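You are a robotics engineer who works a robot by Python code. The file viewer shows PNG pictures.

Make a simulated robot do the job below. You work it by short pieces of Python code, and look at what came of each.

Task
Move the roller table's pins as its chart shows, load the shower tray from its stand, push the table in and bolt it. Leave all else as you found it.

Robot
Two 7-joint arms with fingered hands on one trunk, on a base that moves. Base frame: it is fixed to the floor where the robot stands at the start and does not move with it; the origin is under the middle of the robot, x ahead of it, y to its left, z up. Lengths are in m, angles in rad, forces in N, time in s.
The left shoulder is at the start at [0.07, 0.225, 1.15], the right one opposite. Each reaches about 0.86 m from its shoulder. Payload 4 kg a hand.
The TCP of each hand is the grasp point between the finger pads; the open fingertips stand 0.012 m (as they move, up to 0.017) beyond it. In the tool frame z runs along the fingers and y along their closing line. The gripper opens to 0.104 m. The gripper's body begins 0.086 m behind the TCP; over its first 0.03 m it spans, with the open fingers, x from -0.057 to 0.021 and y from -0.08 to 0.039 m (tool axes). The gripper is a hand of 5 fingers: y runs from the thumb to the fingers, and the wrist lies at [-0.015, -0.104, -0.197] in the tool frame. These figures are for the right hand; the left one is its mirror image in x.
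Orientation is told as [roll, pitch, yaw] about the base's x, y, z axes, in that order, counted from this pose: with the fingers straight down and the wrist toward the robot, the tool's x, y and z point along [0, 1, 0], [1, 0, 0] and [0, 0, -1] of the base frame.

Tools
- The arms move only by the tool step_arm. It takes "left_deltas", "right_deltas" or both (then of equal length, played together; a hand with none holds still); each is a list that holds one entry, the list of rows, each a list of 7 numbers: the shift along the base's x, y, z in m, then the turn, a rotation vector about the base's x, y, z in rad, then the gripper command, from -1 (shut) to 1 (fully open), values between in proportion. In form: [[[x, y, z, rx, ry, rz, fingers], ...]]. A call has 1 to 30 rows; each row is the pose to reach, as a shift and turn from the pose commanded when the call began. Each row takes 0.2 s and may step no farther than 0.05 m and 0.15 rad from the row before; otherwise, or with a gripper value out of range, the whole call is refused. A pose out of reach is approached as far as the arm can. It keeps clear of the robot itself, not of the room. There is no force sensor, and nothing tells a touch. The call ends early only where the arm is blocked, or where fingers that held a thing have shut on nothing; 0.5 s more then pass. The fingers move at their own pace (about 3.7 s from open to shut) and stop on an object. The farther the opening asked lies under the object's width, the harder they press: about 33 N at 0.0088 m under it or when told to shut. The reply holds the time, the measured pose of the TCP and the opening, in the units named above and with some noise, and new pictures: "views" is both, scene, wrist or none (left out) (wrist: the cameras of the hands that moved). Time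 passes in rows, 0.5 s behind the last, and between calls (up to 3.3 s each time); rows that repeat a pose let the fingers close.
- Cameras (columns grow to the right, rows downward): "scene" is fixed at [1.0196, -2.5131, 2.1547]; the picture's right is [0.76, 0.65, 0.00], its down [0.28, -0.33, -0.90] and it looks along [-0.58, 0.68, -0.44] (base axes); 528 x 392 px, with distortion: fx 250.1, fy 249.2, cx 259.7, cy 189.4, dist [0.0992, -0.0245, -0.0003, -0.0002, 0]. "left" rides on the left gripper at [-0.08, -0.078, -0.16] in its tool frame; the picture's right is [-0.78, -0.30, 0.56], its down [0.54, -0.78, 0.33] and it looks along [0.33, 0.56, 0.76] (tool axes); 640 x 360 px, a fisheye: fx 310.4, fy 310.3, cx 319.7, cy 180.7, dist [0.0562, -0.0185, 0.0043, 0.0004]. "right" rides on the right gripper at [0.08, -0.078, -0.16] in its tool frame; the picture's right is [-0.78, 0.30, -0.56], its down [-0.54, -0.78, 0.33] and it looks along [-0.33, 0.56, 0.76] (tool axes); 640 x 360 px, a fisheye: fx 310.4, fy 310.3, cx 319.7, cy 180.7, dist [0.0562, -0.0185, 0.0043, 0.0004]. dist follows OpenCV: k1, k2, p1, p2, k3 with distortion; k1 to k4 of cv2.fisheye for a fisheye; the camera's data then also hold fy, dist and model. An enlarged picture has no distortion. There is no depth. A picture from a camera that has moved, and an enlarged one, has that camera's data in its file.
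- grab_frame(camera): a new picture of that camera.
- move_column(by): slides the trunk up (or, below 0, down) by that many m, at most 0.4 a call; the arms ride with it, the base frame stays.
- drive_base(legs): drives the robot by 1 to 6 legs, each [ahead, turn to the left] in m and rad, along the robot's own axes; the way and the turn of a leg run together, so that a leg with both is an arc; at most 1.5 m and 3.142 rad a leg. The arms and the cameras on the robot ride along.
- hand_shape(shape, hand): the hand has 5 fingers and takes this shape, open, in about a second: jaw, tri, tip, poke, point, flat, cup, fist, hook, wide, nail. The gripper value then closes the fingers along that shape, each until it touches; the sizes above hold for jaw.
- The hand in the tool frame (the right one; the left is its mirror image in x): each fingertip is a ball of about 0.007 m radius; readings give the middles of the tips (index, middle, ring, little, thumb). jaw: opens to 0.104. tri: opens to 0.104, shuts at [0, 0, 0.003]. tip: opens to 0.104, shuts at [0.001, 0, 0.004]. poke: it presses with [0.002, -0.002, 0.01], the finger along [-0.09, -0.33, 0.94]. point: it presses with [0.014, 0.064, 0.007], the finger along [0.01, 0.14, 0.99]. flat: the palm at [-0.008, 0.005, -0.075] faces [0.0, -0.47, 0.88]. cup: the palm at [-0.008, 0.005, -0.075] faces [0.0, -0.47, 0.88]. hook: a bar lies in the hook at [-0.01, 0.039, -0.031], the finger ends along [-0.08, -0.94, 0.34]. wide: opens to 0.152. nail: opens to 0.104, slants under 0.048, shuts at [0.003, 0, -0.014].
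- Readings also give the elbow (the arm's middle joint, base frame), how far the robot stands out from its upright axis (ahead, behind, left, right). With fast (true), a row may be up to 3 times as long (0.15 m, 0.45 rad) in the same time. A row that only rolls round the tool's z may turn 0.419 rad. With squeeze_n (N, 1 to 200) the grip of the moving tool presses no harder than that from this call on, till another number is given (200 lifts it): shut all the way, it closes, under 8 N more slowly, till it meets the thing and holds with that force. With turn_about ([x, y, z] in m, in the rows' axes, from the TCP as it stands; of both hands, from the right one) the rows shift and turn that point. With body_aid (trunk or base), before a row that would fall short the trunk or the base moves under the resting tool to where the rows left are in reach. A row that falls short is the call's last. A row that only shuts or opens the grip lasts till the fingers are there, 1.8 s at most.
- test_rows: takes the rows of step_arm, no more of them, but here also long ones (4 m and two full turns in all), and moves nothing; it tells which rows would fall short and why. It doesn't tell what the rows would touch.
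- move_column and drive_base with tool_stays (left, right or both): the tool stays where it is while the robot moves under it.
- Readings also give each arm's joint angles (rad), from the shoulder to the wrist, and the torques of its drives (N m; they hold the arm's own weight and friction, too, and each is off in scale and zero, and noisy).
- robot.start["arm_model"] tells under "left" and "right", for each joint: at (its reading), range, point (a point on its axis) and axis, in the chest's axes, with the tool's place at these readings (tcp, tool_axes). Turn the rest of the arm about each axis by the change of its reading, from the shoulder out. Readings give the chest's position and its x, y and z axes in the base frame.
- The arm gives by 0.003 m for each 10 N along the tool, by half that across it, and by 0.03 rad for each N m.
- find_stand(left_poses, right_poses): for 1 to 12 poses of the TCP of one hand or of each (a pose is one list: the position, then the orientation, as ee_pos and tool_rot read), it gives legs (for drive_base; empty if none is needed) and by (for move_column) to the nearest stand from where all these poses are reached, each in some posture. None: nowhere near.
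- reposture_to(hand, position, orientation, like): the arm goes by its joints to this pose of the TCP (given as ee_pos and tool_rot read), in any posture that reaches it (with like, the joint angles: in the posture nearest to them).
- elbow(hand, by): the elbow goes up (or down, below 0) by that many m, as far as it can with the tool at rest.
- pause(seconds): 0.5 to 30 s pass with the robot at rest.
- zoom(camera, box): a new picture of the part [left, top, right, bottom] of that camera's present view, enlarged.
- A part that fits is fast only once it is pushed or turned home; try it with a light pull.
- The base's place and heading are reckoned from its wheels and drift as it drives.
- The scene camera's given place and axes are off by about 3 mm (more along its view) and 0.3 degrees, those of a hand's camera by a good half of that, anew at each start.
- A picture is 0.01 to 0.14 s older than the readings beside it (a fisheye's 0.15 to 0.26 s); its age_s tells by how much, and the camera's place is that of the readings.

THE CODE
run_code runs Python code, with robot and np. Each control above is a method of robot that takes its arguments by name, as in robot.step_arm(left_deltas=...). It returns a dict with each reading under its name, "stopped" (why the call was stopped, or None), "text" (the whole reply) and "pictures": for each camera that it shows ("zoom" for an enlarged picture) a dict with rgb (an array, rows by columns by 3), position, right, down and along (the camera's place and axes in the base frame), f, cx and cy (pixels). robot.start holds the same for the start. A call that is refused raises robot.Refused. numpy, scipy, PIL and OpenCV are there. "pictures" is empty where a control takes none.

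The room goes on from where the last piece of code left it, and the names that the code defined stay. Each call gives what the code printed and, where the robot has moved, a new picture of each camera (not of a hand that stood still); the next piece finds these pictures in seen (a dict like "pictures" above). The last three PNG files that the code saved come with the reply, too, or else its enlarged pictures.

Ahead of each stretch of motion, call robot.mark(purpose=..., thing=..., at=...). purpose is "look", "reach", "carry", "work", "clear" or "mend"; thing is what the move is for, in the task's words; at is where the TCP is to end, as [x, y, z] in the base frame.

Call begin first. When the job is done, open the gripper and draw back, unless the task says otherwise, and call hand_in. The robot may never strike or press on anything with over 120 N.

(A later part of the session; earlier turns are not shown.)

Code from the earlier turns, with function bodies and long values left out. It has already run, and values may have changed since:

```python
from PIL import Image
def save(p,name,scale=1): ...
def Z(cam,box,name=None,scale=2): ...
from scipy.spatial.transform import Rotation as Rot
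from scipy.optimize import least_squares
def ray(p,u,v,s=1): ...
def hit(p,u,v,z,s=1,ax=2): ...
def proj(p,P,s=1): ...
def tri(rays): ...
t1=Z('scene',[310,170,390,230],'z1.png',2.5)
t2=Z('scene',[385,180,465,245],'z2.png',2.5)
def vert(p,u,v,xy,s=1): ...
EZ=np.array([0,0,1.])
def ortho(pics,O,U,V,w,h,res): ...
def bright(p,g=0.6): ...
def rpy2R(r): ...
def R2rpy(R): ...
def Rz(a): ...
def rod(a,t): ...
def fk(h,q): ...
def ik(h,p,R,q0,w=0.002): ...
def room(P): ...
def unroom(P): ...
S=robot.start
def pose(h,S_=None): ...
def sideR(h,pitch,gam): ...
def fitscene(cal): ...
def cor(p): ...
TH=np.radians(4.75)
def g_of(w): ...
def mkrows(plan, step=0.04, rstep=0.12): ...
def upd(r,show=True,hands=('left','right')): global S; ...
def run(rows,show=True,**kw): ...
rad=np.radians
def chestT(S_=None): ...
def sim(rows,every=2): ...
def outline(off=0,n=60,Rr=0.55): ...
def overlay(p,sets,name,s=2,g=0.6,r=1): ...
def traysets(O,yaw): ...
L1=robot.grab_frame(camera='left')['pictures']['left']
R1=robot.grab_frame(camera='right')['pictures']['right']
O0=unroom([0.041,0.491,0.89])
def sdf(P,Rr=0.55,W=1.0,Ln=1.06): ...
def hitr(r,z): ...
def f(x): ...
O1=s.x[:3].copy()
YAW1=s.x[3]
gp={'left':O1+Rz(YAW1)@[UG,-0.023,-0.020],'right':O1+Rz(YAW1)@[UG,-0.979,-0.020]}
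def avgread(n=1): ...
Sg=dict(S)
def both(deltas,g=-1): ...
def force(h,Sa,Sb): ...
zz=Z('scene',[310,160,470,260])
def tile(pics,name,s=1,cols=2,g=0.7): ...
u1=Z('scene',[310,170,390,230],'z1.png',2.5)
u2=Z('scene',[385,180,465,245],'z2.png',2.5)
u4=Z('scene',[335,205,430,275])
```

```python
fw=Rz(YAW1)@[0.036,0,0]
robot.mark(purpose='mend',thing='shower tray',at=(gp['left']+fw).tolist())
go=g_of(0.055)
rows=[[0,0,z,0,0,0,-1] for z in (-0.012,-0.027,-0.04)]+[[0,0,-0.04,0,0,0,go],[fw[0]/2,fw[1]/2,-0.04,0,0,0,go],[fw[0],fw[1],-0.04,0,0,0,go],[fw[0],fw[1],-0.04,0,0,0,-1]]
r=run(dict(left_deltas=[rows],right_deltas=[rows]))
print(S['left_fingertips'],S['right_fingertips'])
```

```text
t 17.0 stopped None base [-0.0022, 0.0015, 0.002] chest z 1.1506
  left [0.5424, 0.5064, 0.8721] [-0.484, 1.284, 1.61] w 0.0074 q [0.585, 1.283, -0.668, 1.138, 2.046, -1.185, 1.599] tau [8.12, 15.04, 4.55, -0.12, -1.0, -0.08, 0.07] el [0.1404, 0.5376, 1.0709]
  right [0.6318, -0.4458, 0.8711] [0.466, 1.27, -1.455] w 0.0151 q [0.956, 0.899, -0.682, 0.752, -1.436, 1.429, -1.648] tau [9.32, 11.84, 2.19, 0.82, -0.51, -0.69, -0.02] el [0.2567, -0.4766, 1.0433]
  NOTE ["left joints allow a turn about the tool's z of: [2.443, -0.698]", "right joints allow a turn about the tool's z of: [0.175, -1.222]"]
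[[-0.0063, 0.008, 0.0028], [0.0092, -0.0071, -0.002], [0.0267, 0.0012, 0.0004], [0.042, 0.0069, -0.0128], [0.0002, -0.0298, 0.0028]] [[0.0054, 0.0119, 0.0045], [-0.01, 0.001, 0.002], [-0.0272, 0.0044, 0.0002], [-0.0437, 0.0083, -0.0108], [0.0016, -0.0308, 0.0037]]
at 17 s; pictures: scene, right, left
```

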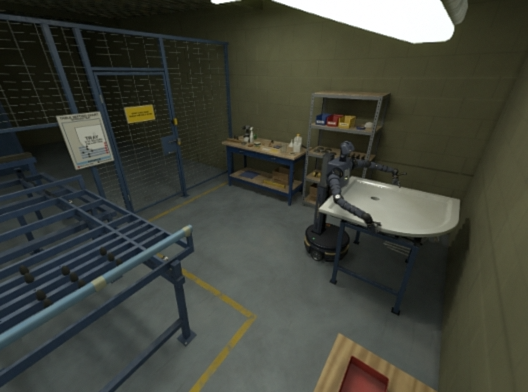

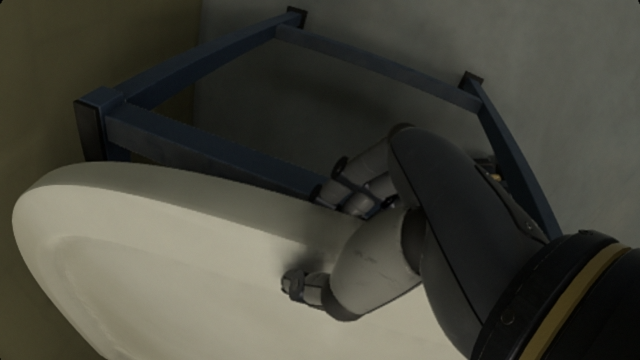

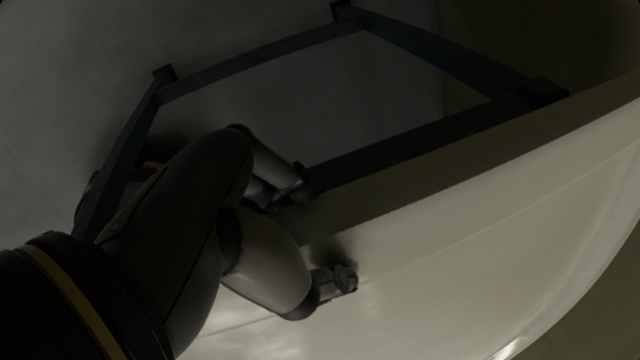

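```python
Sg=dict(S)
robot.mark(purpose='carry',thing='shower tray',at=unroom([0.04,0.31,0.872]).tolist())
r=run(both([[0,0,z] for z in (0.008,0.02,0.034,0.047,0.055)]))
print(S['left_fingertips'],S['right_fingertips'])
print(force('left',Sg,S),force('right',Sg,S))
for h in ('left','right'):
    print(h,Rot.from_matrix(pose(h)[1]@pose(h,Sg)[1].T).as_rotvec(),pose(h)[0]-pose(h,Sg)[0])
u1=Z('scene',[310,170,390,230],'z1.png',2.5)
u2=Z('scene',[385,180,465,245],'z2.png',2.5)
```

```text
t 18.5 stopped None base [-0.0021, 0.0015, 0.002] chest z 1.1514
  left [0.5579, 0.5029, 0.9019] [-0.495, 1.303, 1.595] w 0.008 q [0.578, 1.36, -0.637, 1.22, 2.101, -1.196, 1.632] tau [30.49, 32.76, 27.57, 2.86, 6.78, 2.63, 0.3] el [0.1266, 0.5461, 1.0917]
  right [0.6441, -0.4436, 0.9036] [0.488, 1.28, -1.43] w 0.0129 q [0.955, 0.976, -0.658, 0.887, -1.398, 1.459, -1.573] tau [30.85, 23.28, 14.7, 7.46, 6.49, -2.43, 0.26] el [0.239, -0.49, 1.0494]
  NOTE ["left joints allow a turn about the tool's z of: [0.698, -0.873]", "right joints allow a turn about the tool's z of: [0.349, -1.396]"]
[[-0.0052, 0.0167, 0.005], [0.0111, -0.0001, 0.0012], [0.027, 0.0024, -0.0007], [0.0428, 0.0172, -0.012], [0.001, -0.0223, 0.0021]] [[0.0057, 0.0198, 0.0046], [-0.0119, 0.0078, 0.0027], [-0.0278, 0.0081, 0.0003], [-0.0436, 0.0193, -0.0119], [0.0008, -0.0196, 0.002]]
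[-27.1  -6.7  56.5   1.4  -3.5   4.7] [-25.4   8.   45.4  -2.5  -2.2  -4.6]
left [-0.0189 -0.0036 -0.0044] [ 0.0155 -0.0035  0.0298]
right [ 0.0107 -0.0051  0.004 ] [0.0123 0.0022 0.0325]
at 18 s; pictures: scene, right, left, z1.png, z2.png
```

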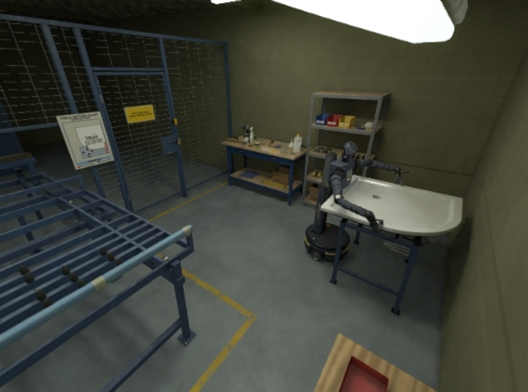

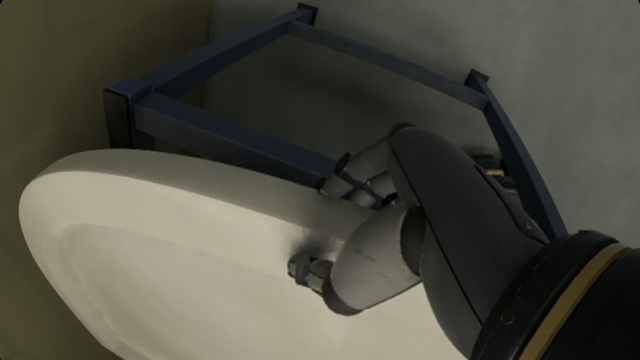

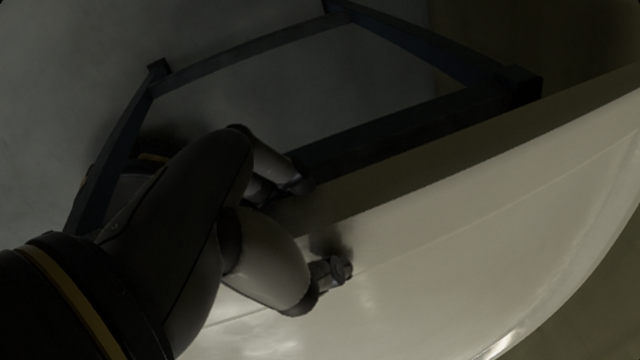

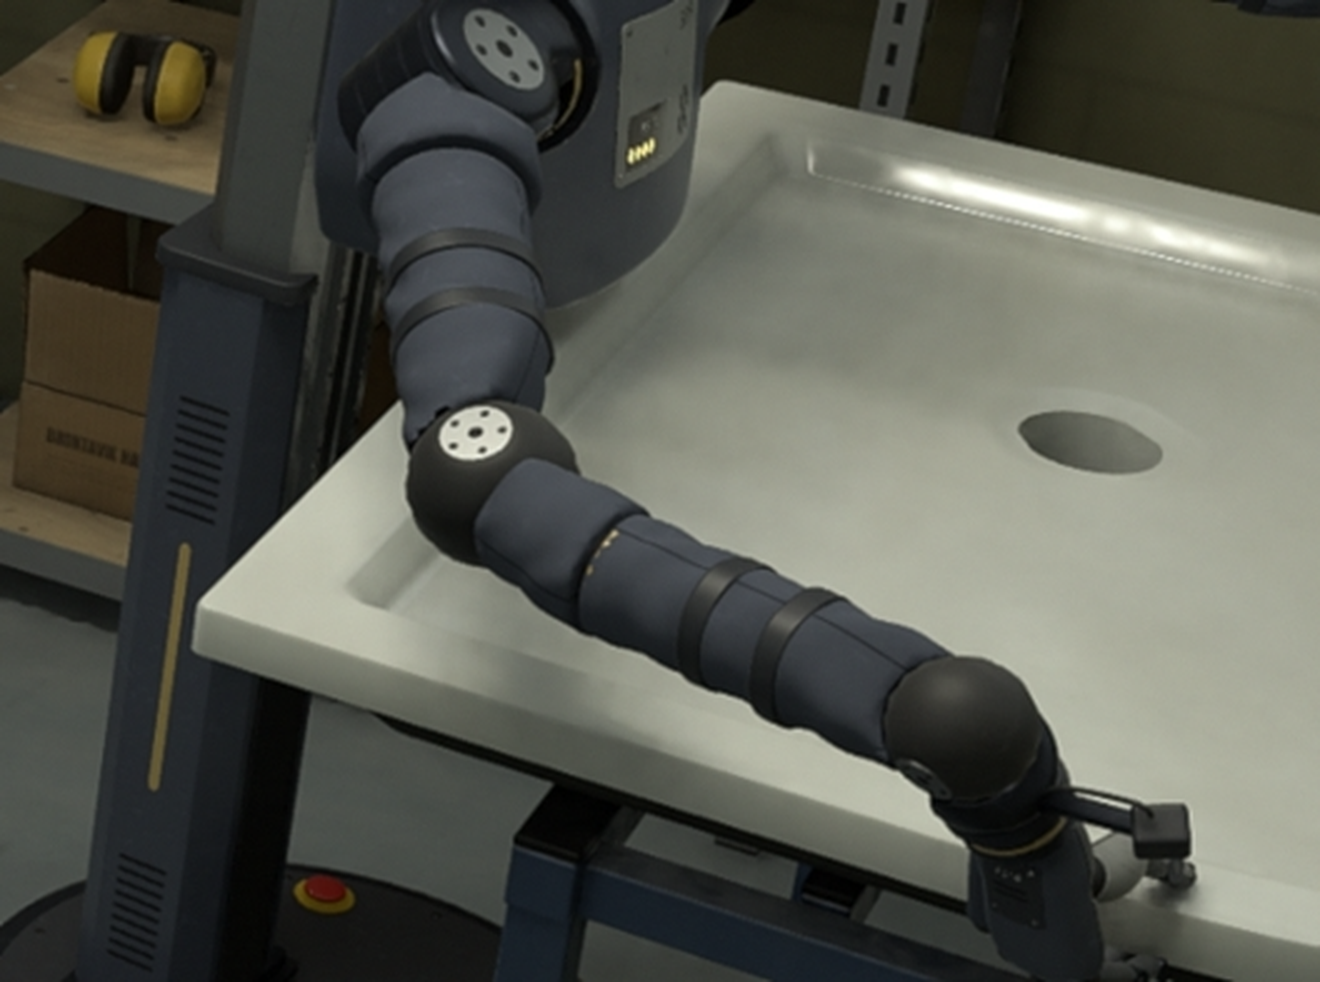

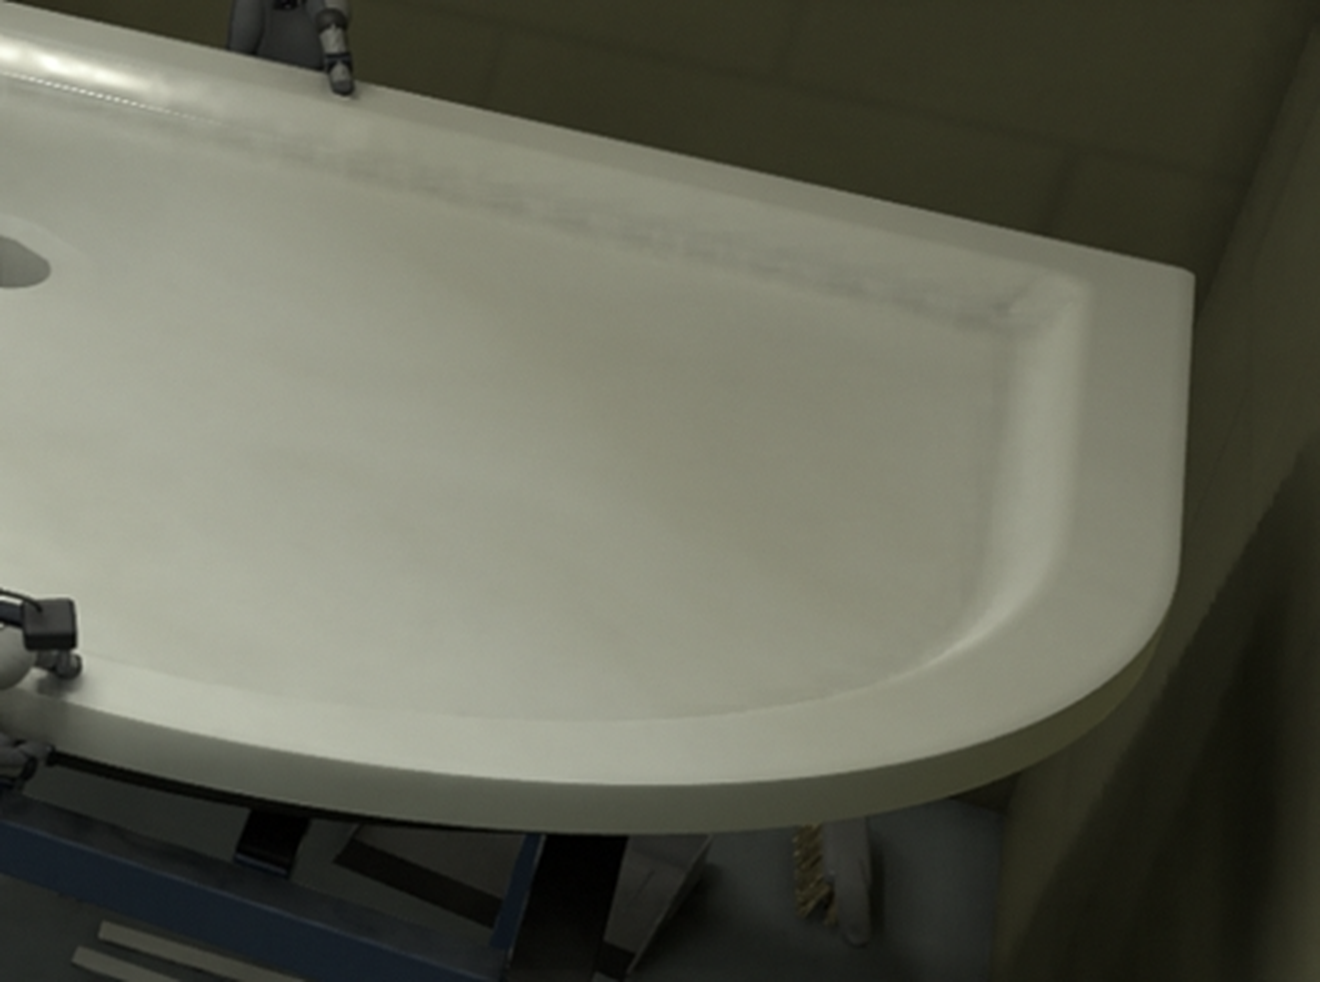

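```python
for (pa,uv0),(pb,uv1) in [((t1,(172,626)),(u1,(198,601))),((t1,(690,98)),(u1,(718,79))),((t2,(1149,289)),(u2,(1196,272)))]:
    P=hit(cor(pa),*uv0,0.89,2.5);Q=hit(cor(pb),*uv1,P[1],2.5,ax=1);print(Q-P)
print(S['chest position'],S['chest axes'])
def R2(a): return np.array([[np.cos(a),-np.sin(a)],[np.sin(a),np.cos(a)]])
def roll(p0,legs,n=14):
    out=[np.array(p0,float)]
    for a,t in legs:
        x,y,h=out[-1]
        for k in np.linspace(0,1,n+1)[1:]:
            c=a*k*np.sinc(t*k/2/np.pi);out.append(np.array([x+c*np.cos(h+t*k/2),y+c*np.sin(h+t*k/2),h+t*k]))
    return np.array(out)
def boxd(P,b):
    dx=np.maximum(b[0]-P[...,0],P[...,0]-b[1]);dy=np.maximum(b[2]-P[...,1],P[...,1]-b[3])
    return np.hypot(np.maximum(dx,0),np.maximum(dy,0))+np.minimum(np.maximum(dx,dy),0)
OBS={'wall':(1.22,3,-5,5),'shelf':(-0.8,0.12,0.89,2),'side':(0.58,1.3,-3,-1.5),'table':(-2.5,-0.5,-3,-1.52),'bench':(-2.45,-0.9,0.72,2)}
F1=np.array([0.272,-0.44]);F3=np.array([0.272,0.415])
def place(path,pts): 
    c,s_=np.cos(path[:,2:3]),np.sin(path[:,2:3]);return np.stack([path[:,:1]+c*pts[:,0]-s_*pts[:,1],path[:,1:2]+s_*pts[:,0]+c*pts[:,1]],-1)
carry=np.array([0.505,-0.03]);setd=np.array([0.545,-0.04])
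TP=outline(n=10)[:,:2]-[0.503,-0.475]
PT=np.r_[TP+carry,[[0.44,0.65],[0.44,-0.75],[0.1,0.6],[0.15,-0.6]]]
from scipy.optimize import minimize
def ev(x):
    path=roll([0,0,-TH],x.reshape(-1,2));W=place(path,PT);e=path[-1]
    com=e[:2]+R2(e[2])@setd;r2=com-R2(e[2]-np.pi/2)@[0.5,-0.027]
    cons=[boxd(W,b).min()-0.07 for b in OBS.values()]+[np.linalg.norm(path[:,:2]-F1,axis=1).min()-0.34,com[0]-0.395,com[1]+0.295,np.linalg.norm(r2-F3)-0.37]
    return np.array(cons),e,com,r2
rng=np.random.default_rng(0);res=[]
for k in range(70):
    n=rng.choice([2,3,3]);x0=np.c_[rng.uniform(-.7,.7,n),rng.uniform(-1.5,1.5,n)].ravel()
    o=minimize(lambda x:np.sum(np.sqrt(x[0::2]**2+(0.45*x[1::2])**2+1e-6)),x0,constraints={'type':'ineq','fun':lambda x:ev(x)[0]},method='SLSQP',options={'maxiter':80})
    if ev(o.x)[0].min()>-0.003: res.append((o.fun,o.x))
res.sort(key=lambda a:a[0])
for c,x in res[:8]: print(round(c,2),x,*ev(x)[1:])
```

```text
[0.0147 0.     0.023 ]
[0.0188 0.     0.0213]
[0.0209 0.     0.0205]
[0.0259, 0.002, 1.1514] [[0.9997, 0.0, -0.0244], [0.0, 1.0, -0.0014], [0.0244, 0.0014, 0.9997]]
0.02 [ 0.009  -0.0194  0.0086 -0.0185] [ 0.0176 -0.0018 -0.1209] [ 0.5538 -0.1072] [0.6409 0.3859]
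0.02 [ 0.009  -0.019   0.0087 -0.0188] [ 0.0176 -0.0018 -0.1207] [ 0.5539 -0.1071] [0.6409 0.386 ]
0.02 [ 0.0098 -0.0211  0.0078 -0.0169] [ 0.0176 -0.0018 -0.1209] [ 0.5538 -0.1072] [0.6409 0.3859]
0.02 [ 0.0103 -0.0221  0.0074 -0.0159] [ 0.0176 -0.0018 -0.1209] [ 0.5538 -0.1072] [0.6409 0.3859]
0.02 [ 0.0074 -0.0158  0.0103 -0.0222] [ 0.0176 -0.0018 -0.1208] [ 0.5538 -0.1072] [0.6409 0.3859]
0.02 [ 0.0113 -0.0243  0.0063 -0.0138] [ 0.0175 -0.0018 -0.121 ] [ 0.5537 -0.1073] [0.6408 0.3858]
0.02 [ 0.0057 -0.0122  0.012  -0.0258] [ 0.0176 -0.0018 -0.1208] [ 0.5538 -0.1072] [0.6409 0.3859]
0.02 [ 0.0136 -0.0293  0.004  -0.0087] [ 0.0176 -0.0018 -0.1208] [ 0.5538 -0.1072] [0.6409 0.3859]
at 18 s; pictures: none, as the robot has not moved
```

```python
def ev2(x):
    c,e,com,r2=ev(x);return np.r_[c,e[2]-rad(45),rad(80)-e[2]]
res=[]
inits=[[-.35,0,0,-1,.77,0,0,2],[-.3,-1,.8,0,0,2],[-.1,-2,.7,1,0,2],[-.9,1.5,0,-1.5,.6,1],[-.4,-1.3,1,1,0,1.3],[-1.4,1.5,0,-1.5,.9,1],[-.2,0,-.9,2.5,0,-1.5],[-.7,-1,1.4,2],[-.3,-1.6,.9,1.5,0,1.1]]
for x0 in inits:
    o=minimize(lambda x:np.sum(np.sqrt(x[0::2]**2+(0.45*x[1::2])**2+1e-6)),np.array(x0,float),constraints={'type':'ineq','fun':ev2},method='SLSQP',options={'maxiter':200})
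    res.append((o.fun,o.x,ev2(o.x).min()))
res.sort(key=lambda a:a[0])
for c,x,m in res: print(round(c,2),round(m,3),x,*ev(x)[1:])
```

```text
0.39 -0.0 [-0.0022  0.4327  0.0001  0.4356] [-0.0021 -0.0002  0.7854] [0.4116 0.3569] [0.0771 0.7295]
1.32 0.0 [-0.0001  0.0001 -0.0041 -1.0285 -0.0148  1.9045] [-0.0159  0.0042  0.7932] [0.395  0.3645] [0.0577 0.7346]
2.4 -0.0 [-0.3338 -0.8942  0.434  -0.7956  0.388   0.9021  0.0958  1.656 ] [-0.0187 -0.6184  0.7854] [ 0.395  -0.2613] [0.0605 0.1114]
2.78 -0.0 [-0.3328 -1.9566  0.8788  0.9465  0.1367  1.8809] [-0.0177 -0.6179  0.7879] [ 0.395  -0.2598] [0.0596 0.112 ]
3.67 -0.0 [-1.3262  1.4987  0.8031 -2.3499  0.36    1.7194] [-0.0187 -0.6184  0.7854] [ 0.395  -0.2613] [0.0605 0.1114]
389.59 -0.021 [350.8021 -31.7198   1.7415   0.4917  33.7714  32.1732] [ 5.6501 -0.6606  0.8621] [ 6.0352 -0.2729] [5.6732 0.0731]
1860556.31 -39.034 [-1817020.9356    11561.4114   -14426.5672    -9000.3284   -28520.3671    -2559.6938] [-38.8205 -14.2777   1.3063] [-38.6394 -13.7621] [-39.1149 -13.6054]
11905038.75 -97.465 [  713699.5623      932.8029  4916687.8941   -12493.0459 -6274645.8335    11463.6461] [ 901.8614 1328.2071  -96.6797] [ 901.4219 1327.8823] [ 901.7271 1327.4854]
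767171886.2 0.002 [ 6.6776e+08  3.4611e+04 -3.6551e+06  3.2732e+05  9.5753e+07 -3.6193e+05] [    7.4107 38325.7224     1.3939] [    7.546  38326.2518] [    7.0586 38326.3664]
at 18 s; pictures: none, as the robot has not moved
```

```python
print(hit(cor(u1),560,304,-0.13,2.5,ax=1),hit(cor(u1),365,248,-0.14,2.5,ax=1),hit(cor(u1),345,330,0.0,2.5,ax=1))
def rigid(moves,center,g=-1):
    # moves: list of (shift, rotvec) about center, for both hands
    out={}
    for h in ('left','right'):
        p=pose(h)[0]
        out[h+'_deltas']=[[[*map(float,Rot.from_rotvec(rv).apply(p-center)+center+np.array(t)-p),*map(float,rv),g] for t,rv in moves]]
    return out
def ease(n): k=np.arange(1,n+1)/n;return k*k*(3-2*k)
com=O1+Rz(YAW1)@[0.503,-0.475,0]+[0.018,0,0];print(com)
sh=np.array([0.52,-0.05,com[2]+0.022])-com
rows=rigid([(sh*k,[0,0,-YAW1*k]) for k in ease(8)],com)
print(robot.test_rows(**rows)['text'])
x=np.array([-0.33,-0.9,0.42,-0.72,0.49,0.85,0.07,1.73]);print(ev(x))
```

```text
[ 0.1531 -0.13    0.9908] [ 0.0217 -0.14    0.9942] [-0.0436  0.      0.8596]
[0.5658 0.0556 0.892 ]
every row is in reach
left fingertips at the last pose, as now bent (base frame): [[0.544, 0.402, 0.931], [0.527, 0.393, 0.945], [0.512, 0.389, 0.942], [0.493, 0.397, 0.929], [0.538, 0.39, 0.968]]
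right fingertips at the last pose, as now bent (base frame): [[0.547, -0.561, 0.928], [0.531, -0.552, 0.938], [0.515, -0.548, 0.937], [0.496, -0.554, 0.927], [0.543, -0.55, 0.967]]
(array([ 0.0277,  0.2318, -0.0873,  0.0343,  0.7431,  0.019 ,  0.0012, -0.0042,  0.0758]), array([ 0.0169, -0.6927,  0.8771]), array([ 0.3962, -0.2992]), array([0.029 , 0.0412]))
at 18 s; pictures: scene
```

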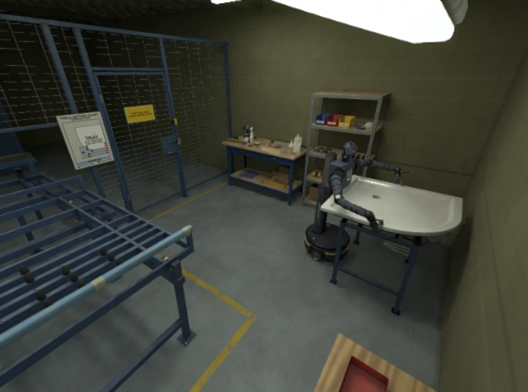

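```python
print('wall',room(hit(L1,940,335,0,2)),room(hit(R1,342,305,0,2)),room(hit(R1,385,5,0,2)))
carry=np.array([0.52,-0.05]);PT=np.r_[TP+carry,[[0.44,0.65],[0.44,-0.75],[0.1,0.6],[0.15,-0.6]]]
x=np.array([-0.335,-0.895,0.434,-0.795,0.388,0.90,0.096,1.66]);print(ev(x))
robot.mark(purpose='carry',thing='shower tray',at=unroom([0.10,0.07,0.872]).tolist())
r=run(rows)
print(S['left_fingertips'],S['right_fingertips'])
def baseroom():
    b=S['robot x, y, heading'];return np.r_[room([b[0],b[1],0])[:2],b[2]-TH]
def drive(legs,**kw):
    r=robot.drive_base(legs=[[float(a),float(b)] for a,b in legs],**kw);upd(r);print(' room pose',baseroom())
    ex=[l for l in r['text'].split('\n') if not l.startswith(('time','left','right','trunk travel','robot x','stands','chest'))]
    if ex: print('  NOTE',ex)
    return r
if r['stopped'] is None and min(S['left_ee_pos'][2],S['right_ee_pos'][2])>0.915:
    r=drive(x.reshape(-1,2)[:2]);print(roll([0,0,-TH],x.reshape(-1,2)[:2])[-1])
    print(S['left_fingertips'],S['right_fingertips'])
    zz=Z('scene',[220,130,460,330],'z1.png',2.5)
```

```text
wall [ 1.2251 -0.1097  0.    ] [1.2246 0.0273 0.    ] [ 1.2261 -0.603   0.    ]
(array([ 0.0415,  0.2318, -0.0239,  0.0632,  0.7558,  0.002 , -0.002 ,  0.0348,  0.0011]), array([-0.0201, -0.618 ,  0.7871]), array([ 0.393 , -0.2602]), array([0.0579, 0.1119]))
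t 20.6 stopped None base [-0.0022, 0.0015, 0.002] chest z 1.1499
  left [0.5473, 0.395, 0.9246] [-0.535, 1.312, 1.476] w 0.01 q [0.581, 1.374, -0.651, 1.548, 2.019, -1.089, 1.868] tau [30.72, 25.23, 28.92, 2.68, 5.66, 4.15, 0.33] el [0.1262, 0.5452, 1.0932]
  right [0.5501, -0.5537, 0.9259] [0.492, 1.287, -1.516] w 0.0155 q [0.813, 1.213, -0.585, 0.866, -1.237, 1.52, -1.684] tau [24.41, 34.93, 15.18, 5.05, 6.63, -1.52, -0.06] el [0.1704, -0.5297, 1.0768]
  NOTE ["left joints allow a turn about the tool's z of: [0.873, -1.396]", "right joints allow a turn about the tool's z of: [0.349, -1.222]"]
[[-0.006, 0.0186, 0.0053], [0.0123, 0.0055, 0.0029], [0.0285, 0.0079, 0.0012], [0.0422, 0.0263, -0.0129], [0.003, -0.0213, 0.0013]] [[0.0053, 0.0227, 0.0056], [-0.0094, 0.0132, 0.0055], [-0.0271, 0.0159, 0.0009], [-0.0415, 0.0329, -0.013], [-0.0027, -0.0185, 0.0002]]
t 23.6 stopped stopped in leg 1: the robot was blocked; the commanded pose is now the measured one base [-0.0897, 0.0106, -0.246] chest z 1.1583
  left [0.5014, 0.2573, 0.8807] [-0.204, 1.291, 1.516] w 0.0122 q [0.412, 1.714, -0.843, 1.824, 2.356, -0.787, 1.614] tau [19.34, 32.52, 20.35, 1.81, 4.2, -2.74, -0.46] el [0.1106, 0.5316, 1.1849]
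  right [0.3193, -0.6699, 0.9202] [0.807, 1.19, -1.377] w 0.0197 q [0.623, 1.536, -0.785, 1.15, -0.777, 1.223, -1.957] tau [18.85, 43.71, 16.2, -1.34, 6.0, 0.98, -0.89] el [-0.1315, -0.552, 1.1355]
 room pose [-0.0885  0.018  -0.3289]
  NOTE ['stopped in leg 1: the robot was blocked; the commanded pose is now the measured one']
[-0.1974 -0.2507 -1.7729]
[[-0.0075, 0.0216, 0.0067], [0.0092, 0.0107, 0.0052], [0.0271, 0.0121, -0.0016], [0.0422, 0.0275, -0.012], [-0.0086, -0.0188, 0.0019]] [[0.0069, 0.0327, 0.0058], [-0.0092, 0.0181, 0.006], [-0.0272, 0.0133, -0.0007], [-0.0424, 0.028, -0.0116], [0.0071, -0.0085, -0.0012]]
at 24 s; pictures: scene, right, left, z1.png
```

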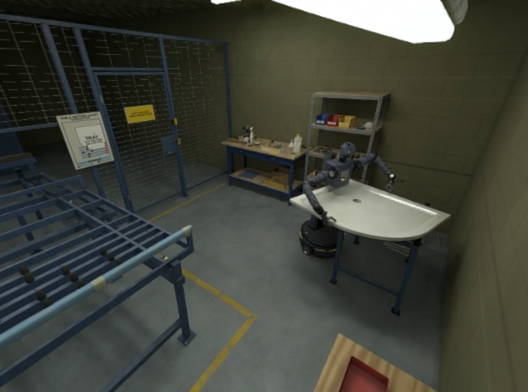

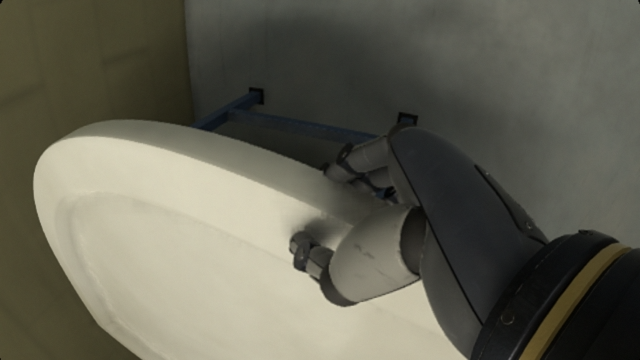

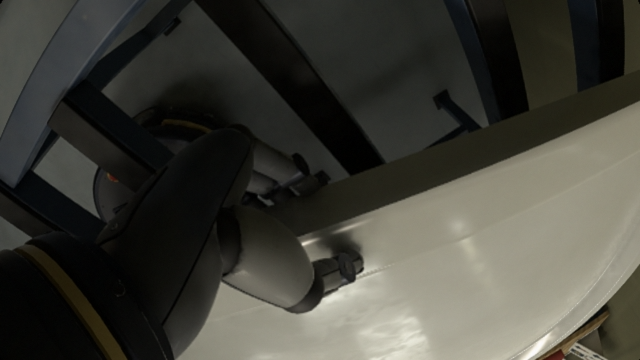

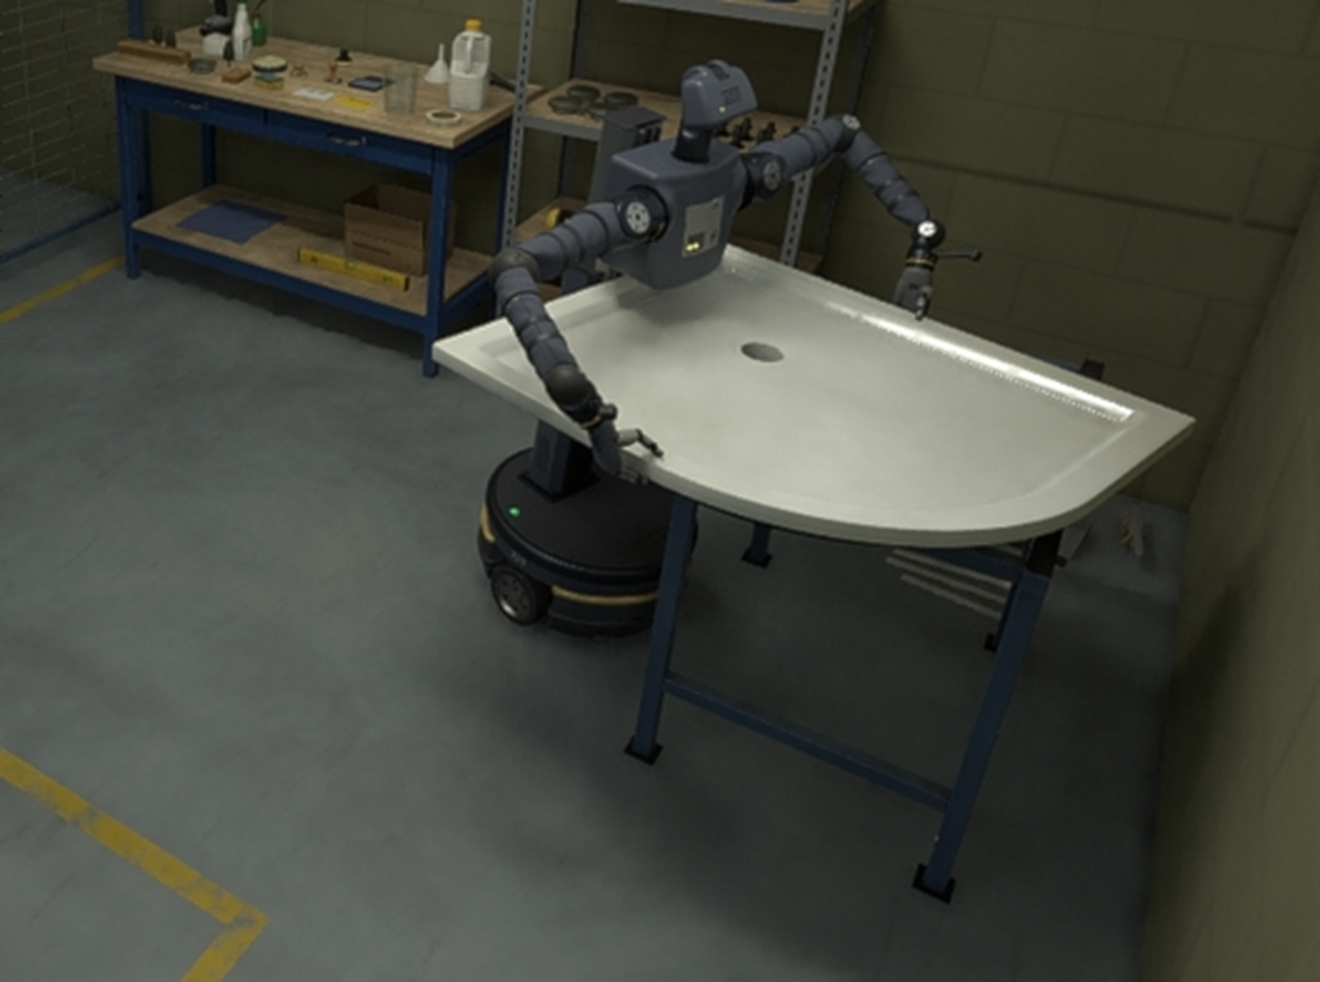

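```python
print(S['text'])
u1=Z('scene',[285,170,385,270]);save(bright(u1),'z1.png',2.5)
u4=Z('scene',[335,205,430,275]);save(bright(u4),'z2.png',2.5)
zA=Z('scene',[300,140,480,320],'z3.png',2.5)
print(force('left',Sg,S),force('right',Sg,S))
```

```text
time: 23.6
left_ee_pos: [0.5014, 0.2573, 0.8807]
left_tool_rot: [-0.204, 1.291, 1.516]
left_gripper_width: 0.0122
left_shape: jaw
left_fingertips: [[-0.0075, 0.0216, 0.0067], [0.0092, 0.0107, 0.0052], [0.0271, 0.0121, -0.0016], [0.0422, 0.0275, -0.012], [-0.0086, -0.0188, 0.0019]]
left_joint angles: [0.412, 1.714, -0.843, 1.824, 2.356, -0.787, 1.614]
left_joint torques: [19.34, 32.52, 20.35, 1.81, 4.2, -2.74, -0.46]
left_elbow: [0.1106, 0.5316, 1.1849]
right_ee_pos: [0.3193, -0.6699, 0.9202]
right_tool_rot: [0.807, 1.19, -1.377]
right_gripper_width: 0.0197
right_shape: jaw
right_fingertips: [[0.0069, 0.0327, 0.0058], [-0.0092, 0.0181, 0.006], [-0.0272, 0.0133, -0.0007], [-0.0424, 0.028, -0.0116], [0.0071, -0.0085, -0.0012]]
right_joint angles: [0.623, 1.536, -0.785, 1.15, -0.777, 1.223, -1.957]
right_joint torques: [18.85, 43.71, 16.2, -1.34, 6.0, 0.98, -0.89]
right_elbow: [-0.1315, -0.552, 1.1355]
trunk travel left (down, up): [-0.644, 0.296]
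robot x, y, heading: [-0.0897, 0.0106, -0.246]
stands out: [0.586, 0.267, 0.611, 0.759]
chest position: [-0.0013, -0.015, 1.1583]
chest axes: [[0.9672, -0.2406, -0.0813], [0.2416, 0.9704, 0.0028], [0.0783, -0.0223, 0.9967]]
stopped in leg 1: the robot was blocked; the commanded pose is now the measured one
[-24.7  17.5  65.9   1.5   1.1   0.8] [-89.3  56.8  54.4  -8.7 -10.8 -15.1]
at 24 s; pictures: z1.png, z2.png, z3.png
```

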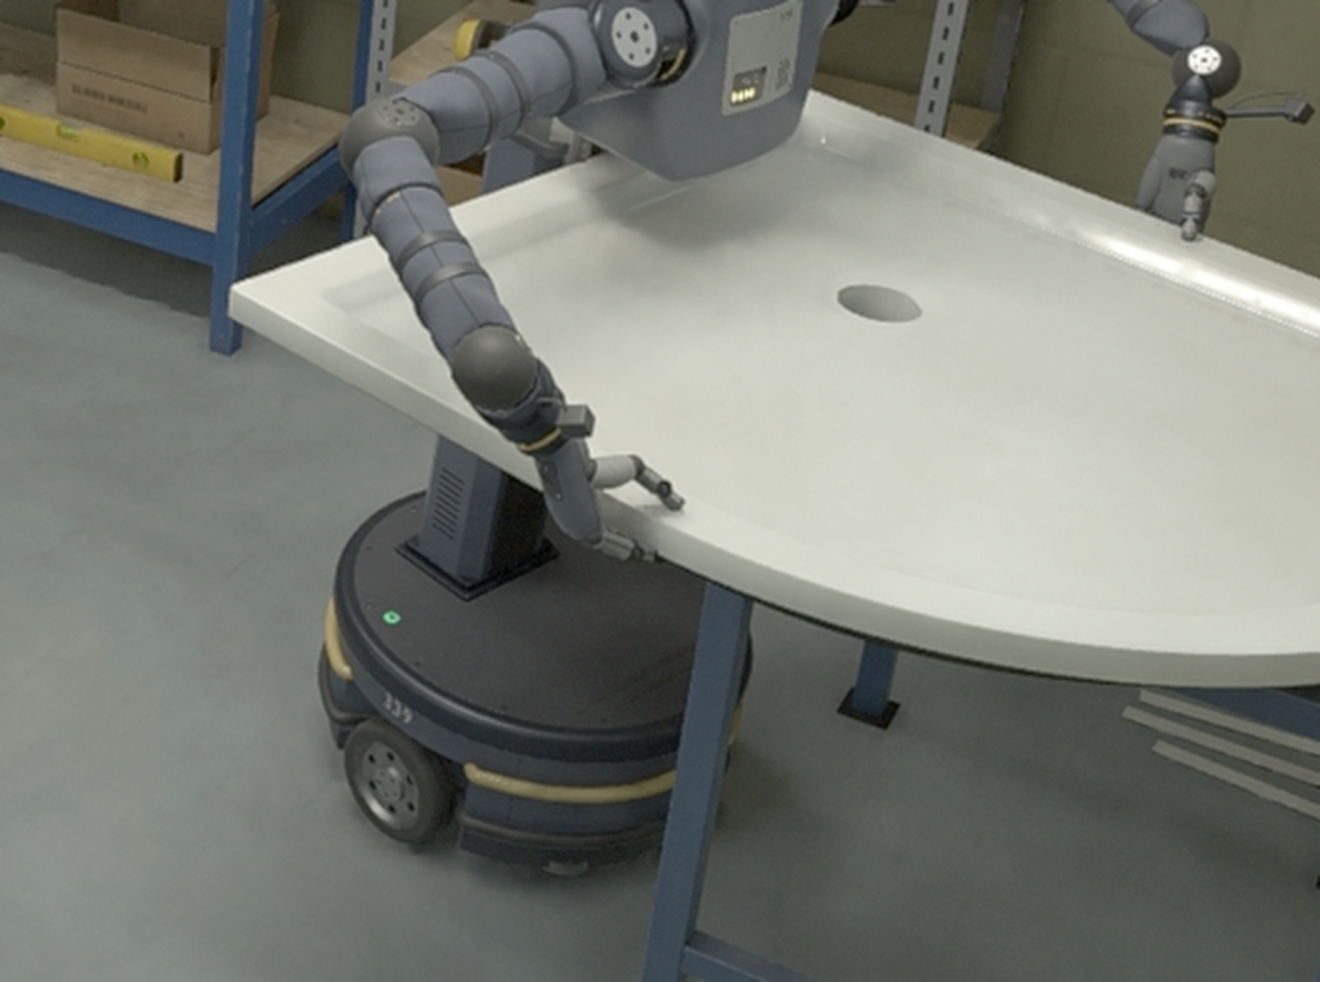

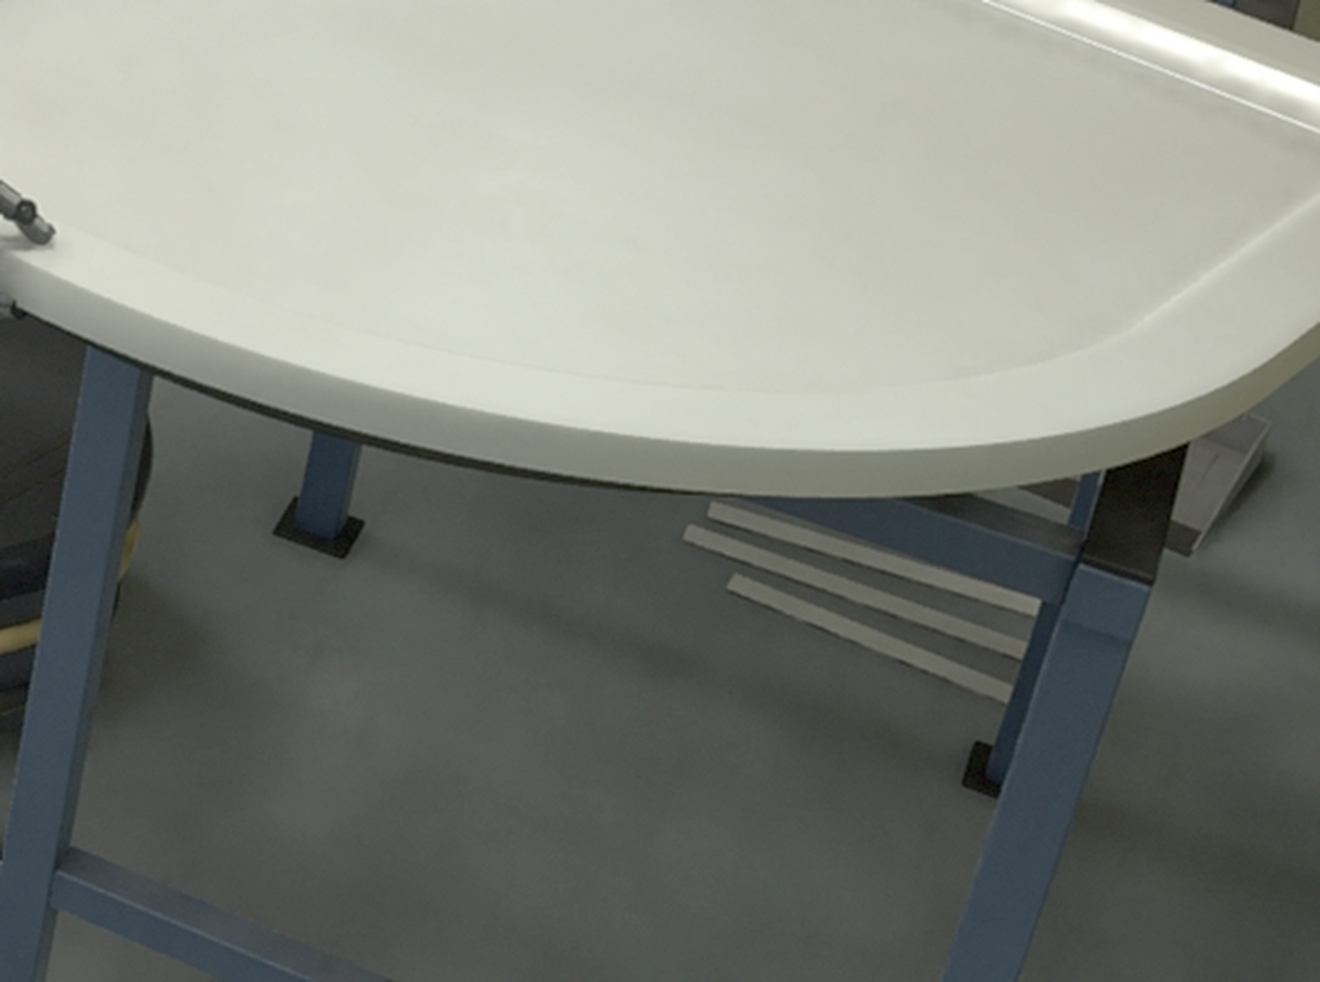

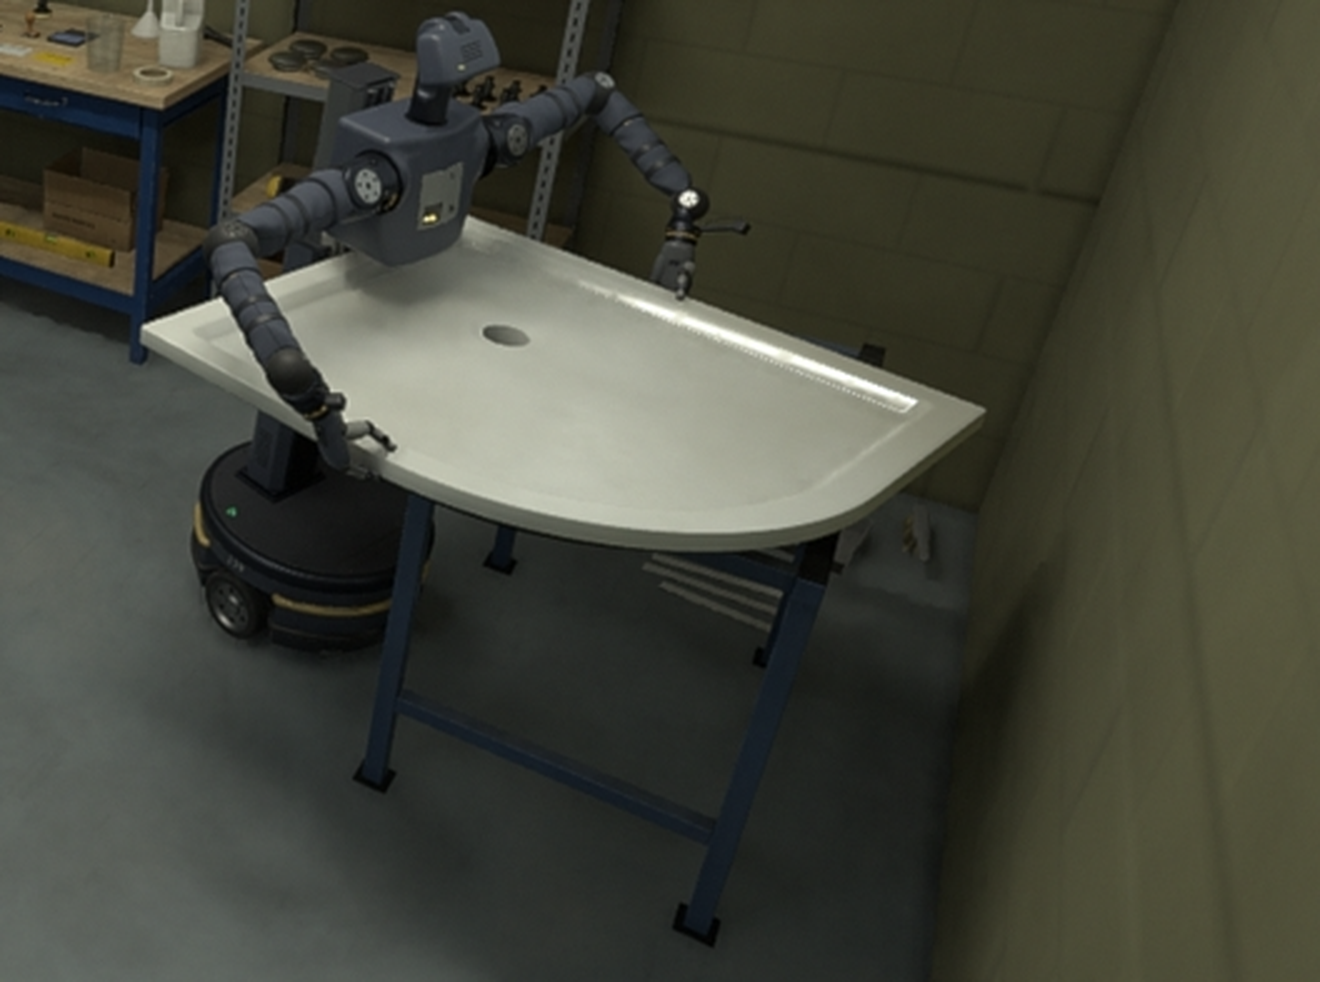

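```python
UN={'left':[([0.613,0.864,-0.325,2.361,0.829,-1.843,0.794],[9.85,6.82,4.82,1.49,-0.69,0.6,-0.06]),([0.866,1.117,-0.682,2.361,0.962,-1.606,0.986],[9.26,6.59,6.1,0.87,-0.91,0.54,-0.07]),([0.504,1.447,-0.618,1.197,1.979,-1.189,1.566],[7.69,16.77,6.46,0.47,0.22,0.35,-0.05])],
'right':[([1.148,0.653,-1.114,2.384,-2.36,1.901,-1.751],[8.73,1.94,2.84,0.55,-0.85,-0.31,-0.27]),([0.862,1.112,-0.667,1.04,-1.484,1.403,-1.562],[8.01,12.91,3.33,1.9,0.36,-0.27,-0.21])]}
def Greg(h,q,up=EZ):
    P,R,pts,axs=fk(h,q);cols=[]
    for X,n in ((pts[3],3),(pts[5],5),(P,7)):
        c=np.cross(axs,X-pts)@up;c[n:]=0;cols.append(c)
    return np.array(cols).T
A_=np.vstack([Greg(h,np.array(q)) for h in UN for q,t in UN[h]]);b_=np.concatenate([t for h in UN for q,t in UN[h]])
GM=np.linalg.lstsq(A_,b_,rcond=None)[0];print(GM,(A_@GM-b_).reshape(-1,7).round(1))
def wrench(h,q=None,tau=None,A=None):
    q=np.array(S[h+'_joint angles'] if q is None else q);tau=np.array(S[h+'_joint torques'] if tau is None else tau);A=chestT()[1] if A is None else A
    P,R,pts,axs=fk(h,q);J=np.r_[np.cross(axs,P-pts).T,axs.T]
    dt=tau-Greg(h,q,A.T@EZ)@GM
    sg=np.array([1,1,.6,.6,.25,.25,.15])+0.05*np.abs(tau)
    M=np.r_[J.T/sg[:,None],np.diag([.01,.01,.01,.7,.7,.7])]
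    w=np.linalg.lstsq(M,np.r_[dt/sg,np.zeros(6)],rcond=None)[0]
    return np.r_[A@w[:3],A@w[3:]].round(1)
I3=np.eye(3)
print('lift1',wrench('left',[0.394,1.466,-0.607,1.319,2.238,-1.1,1.578],[26.66,34.13,25.96,-0.07,5.74,2.51,-0.01],I3),wrench('right',[0.794,1.066,-0.616,1.033,-1.328,1.401,-1.546],[26.06,26.58,14.57,6.11,5.19,-2.41,-0.03],I3))
print('lift2',wrench('left',[0.578,1.36,-0.637,1.22,2.101,-1.196,1.632],[30.49,32.76,27.57,2.86,6.78,2.63,0.3],I3),wrench('right',[0.955,0.976,-0.658,0.887,-1.398,1.459,-1.573],[30.85,23.28,14.7,7.46,6.49,-2.43,0.26],I3))
print('pullin',wrench('left',[0.581,1.374,-0.651,1.548,2.019,-1.089,1.868],[30.72,25.23,28.92,2.68,5.66,4.15,0.33],I3),wrench('right',[0.813,1.213,-0.585,0.866,-1.237,1.52,-1.684],[24.41,34.93,15.18,5.05,6.63,-1.52,-0.06],I3))
print('now',wrench('left'),wrench('right'))
for n,ql,qr in [('g1',[0.394,1.419,-0.621,1.292,2.176,-1.077,1.576],[0.791,1.03,-0.63,0.981,-1.351,1.381,-1.583]),('l1',[0.394,1.466,-0.607,1.319,2.238,-1.1,1.578],[0.794,1.066,-0.616,1.033,-1.328,1.401,-1.546]),('g2',Sg['left_joint angles'],Sg['right_joint angles']),('l2',[0.578,1.36,-0.637,1.22,2.101,-1.196,1.632],[0.955,0.976,-0.658,0.887,-1.398,1.459,-1.573]),('pull',[0.581,1.374,-0.651,1.548,2.019,-1.089,1.868],[0.813,1.213,-0.585,0.866,-1.237,1.52,-1.684]),('now',S['left_joint angles'],S['right_joint angles'])]:
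    print(n,fk('left',np.array(ql))[0],fk('right',np.array(qr))[0])
TF={'sq':[0.003,-0.003,0],'nr':[0.003,-0.997,0],'fl':[1.057,-0.003,0],'drain':[0.371,-0.371,-0.040]}
def fittray(obs,x0,extra=None):
    def f(x):
        R=Rot.from_euler('xyz',x[3:]).as_matrix();r=[]
        for k,(o,d) in obs: r+=list(np.cross(x[:3]+R@TF[k]-o,d))
        if extra: r+=extra(x[:3],R)
        return r
    s=least_squares(f,x0);return s.x,np.abs(s.fun).max()
def thumbs(O,R):
    out=[]
    for h in ('left','right'):
        p,Rh=pose(h);out.append((R.T@(p+Rh@S[h+'_fingertips'][4]-O))[2]-0.0085)
    return out
xT,e=fittray([('nr',ray(cor(zA),141,327,2.5)),('fl',ray(cor(zA),985,409,2.5)),('drain',ray(cor(zA),506,335,2.5))],[0,0.4,.95,0,.1,-.2],thumbs);print(xT,e)
RT=Rot.from_euler('xyz',xT[3:]).as_matrix()
def traysets6(x):
    R=Rot.from_euler('xyz',x[3:]).as_matrix()
    return [(outline()@R.T+x[:3],(255,0,0)),((outline()-0.032*EZ)@R.T+x[:3],(0,255,0)),(outline(0.06)@R.T+x[:3],(0,0,255))]
overlay(cor(zA),traysets6(xT),'z1.png',2.5,.7)
B=room((outline(0.11)-0.108*EZ)@RT.T+xT[:3]);print(B[B[:,2].argmin()],B[B[:,2].argmax()])
c,A=chestT();E=(outline()@RT.T+xT[:3]-c)@A;m=(np.abs(E[:,1])<0.07)&(E[:,0]<0.3);print(E[m])
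for h in ('left','right'):
    p,Rh=pose(h);print(h,RT.T@(p-xT[:3]),((p+np.array(S[h+'_fingertips'])@Rh.T-xT[:3])@RT).round(3))
```

```text
[30.9943 18.4722 -1.4654] [[-0.9  0.  -1.1 -0.7  0.8 -0.7  0. ]
 [-0.7 -0.3 -1.7 -0.6  1.  -0.6  0.1]
 [-1.1 -1.3 -0.9 -0.2 -0.4 -0.4  0. ]
 [ 3.3 -0.3  1.5  0.   1.   0.4  0.3]
 [ 3.2 -2.8  1.5  0.  -0.5  0.4  0.2]]
lift1 [-3.1  4.7 50.2  0.8  0.1  0.6] [-8.2 -3.1 32.   0.2 -1.6 -1.4]
lift2 [-6.1  3.  55.2  0.6  0.3  0.9] [-7.9 -3.9 36.2  0.6 -1.4 -1.4]
pullin [-5.8  5.4 53.9  0.4  0.2  0.8] [-8.9 -2.3 38.7 -0.1 -1.3 -1.3]
now [-24.7  18.5  66.8   0.8   0.4   0.4] [-21.2   4.4  41.9  -0.8  -2.   -1.2]
g1 [ 0.5088  0.5009 -0.2773] [ 0.5944 -0.4467 -0.2779]
l1 [ 0.5057  0.4994 -0.2501] [ 0.59   -0.4465 -0.255 ]
g2 [ 0.5429  0.5051 -0.2786] [ 0.6314 -0.4445 -0.2784]
l2 [ 0.5369  0.5025 -0.2367] [ 0.623  -0.4445 -0.2332]
pull [ 0.5369  0.3961 -0.2194] [ 0.5407 -0.5532 -0.2161]
now [ 0.4434  0.387  -0.2429] [ 0.4872 -0.5578 -0.1959]
[ 0.0046  0.3981  0.8864 -0.0346 -0.0035 -0.2185] 0.0016184509009060655
[0.1092 0.255  0.7827] [ 0.3051 -0.6196  0.8111]
[[-0.0614 -0.0556 -0.2618]
 [-0.0618 -0.0387 -0.2625]
 [-0.0621 -0.0218 -0.2631]
 [-0.0625 -0.0048 -0.2638]
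 [-0.0629  0.0121 -0.2645]
 [-0.0633  0.029  -0.2651]
 [-0.0637  0.046  -0.2658]
 [-0.064   0.0629 -0.2664]]
left [ 0.5155 -0.0295 -0.0086] [[ 0.524 -0.026 -0.031]
 [ 0.508 -0.034 -0.021]
 [ 0.489 -0.034 -0.021]
 [ 0.47  -0.025 -0.034]
 [ 0.525 -0.034  0.009]]
right [ 0.5388 -0.9749 -0.0018] [[ 0.552 -0.982 -0.032]
 [ 0.536 -0.972 -0.023]
 [ 0.516 -0.97  -0.021]
 [ 0.5   -0.979 -0.036]
 [ 0.544 -0.976  0.008]]
at 24 s; pictures: z1.png
```

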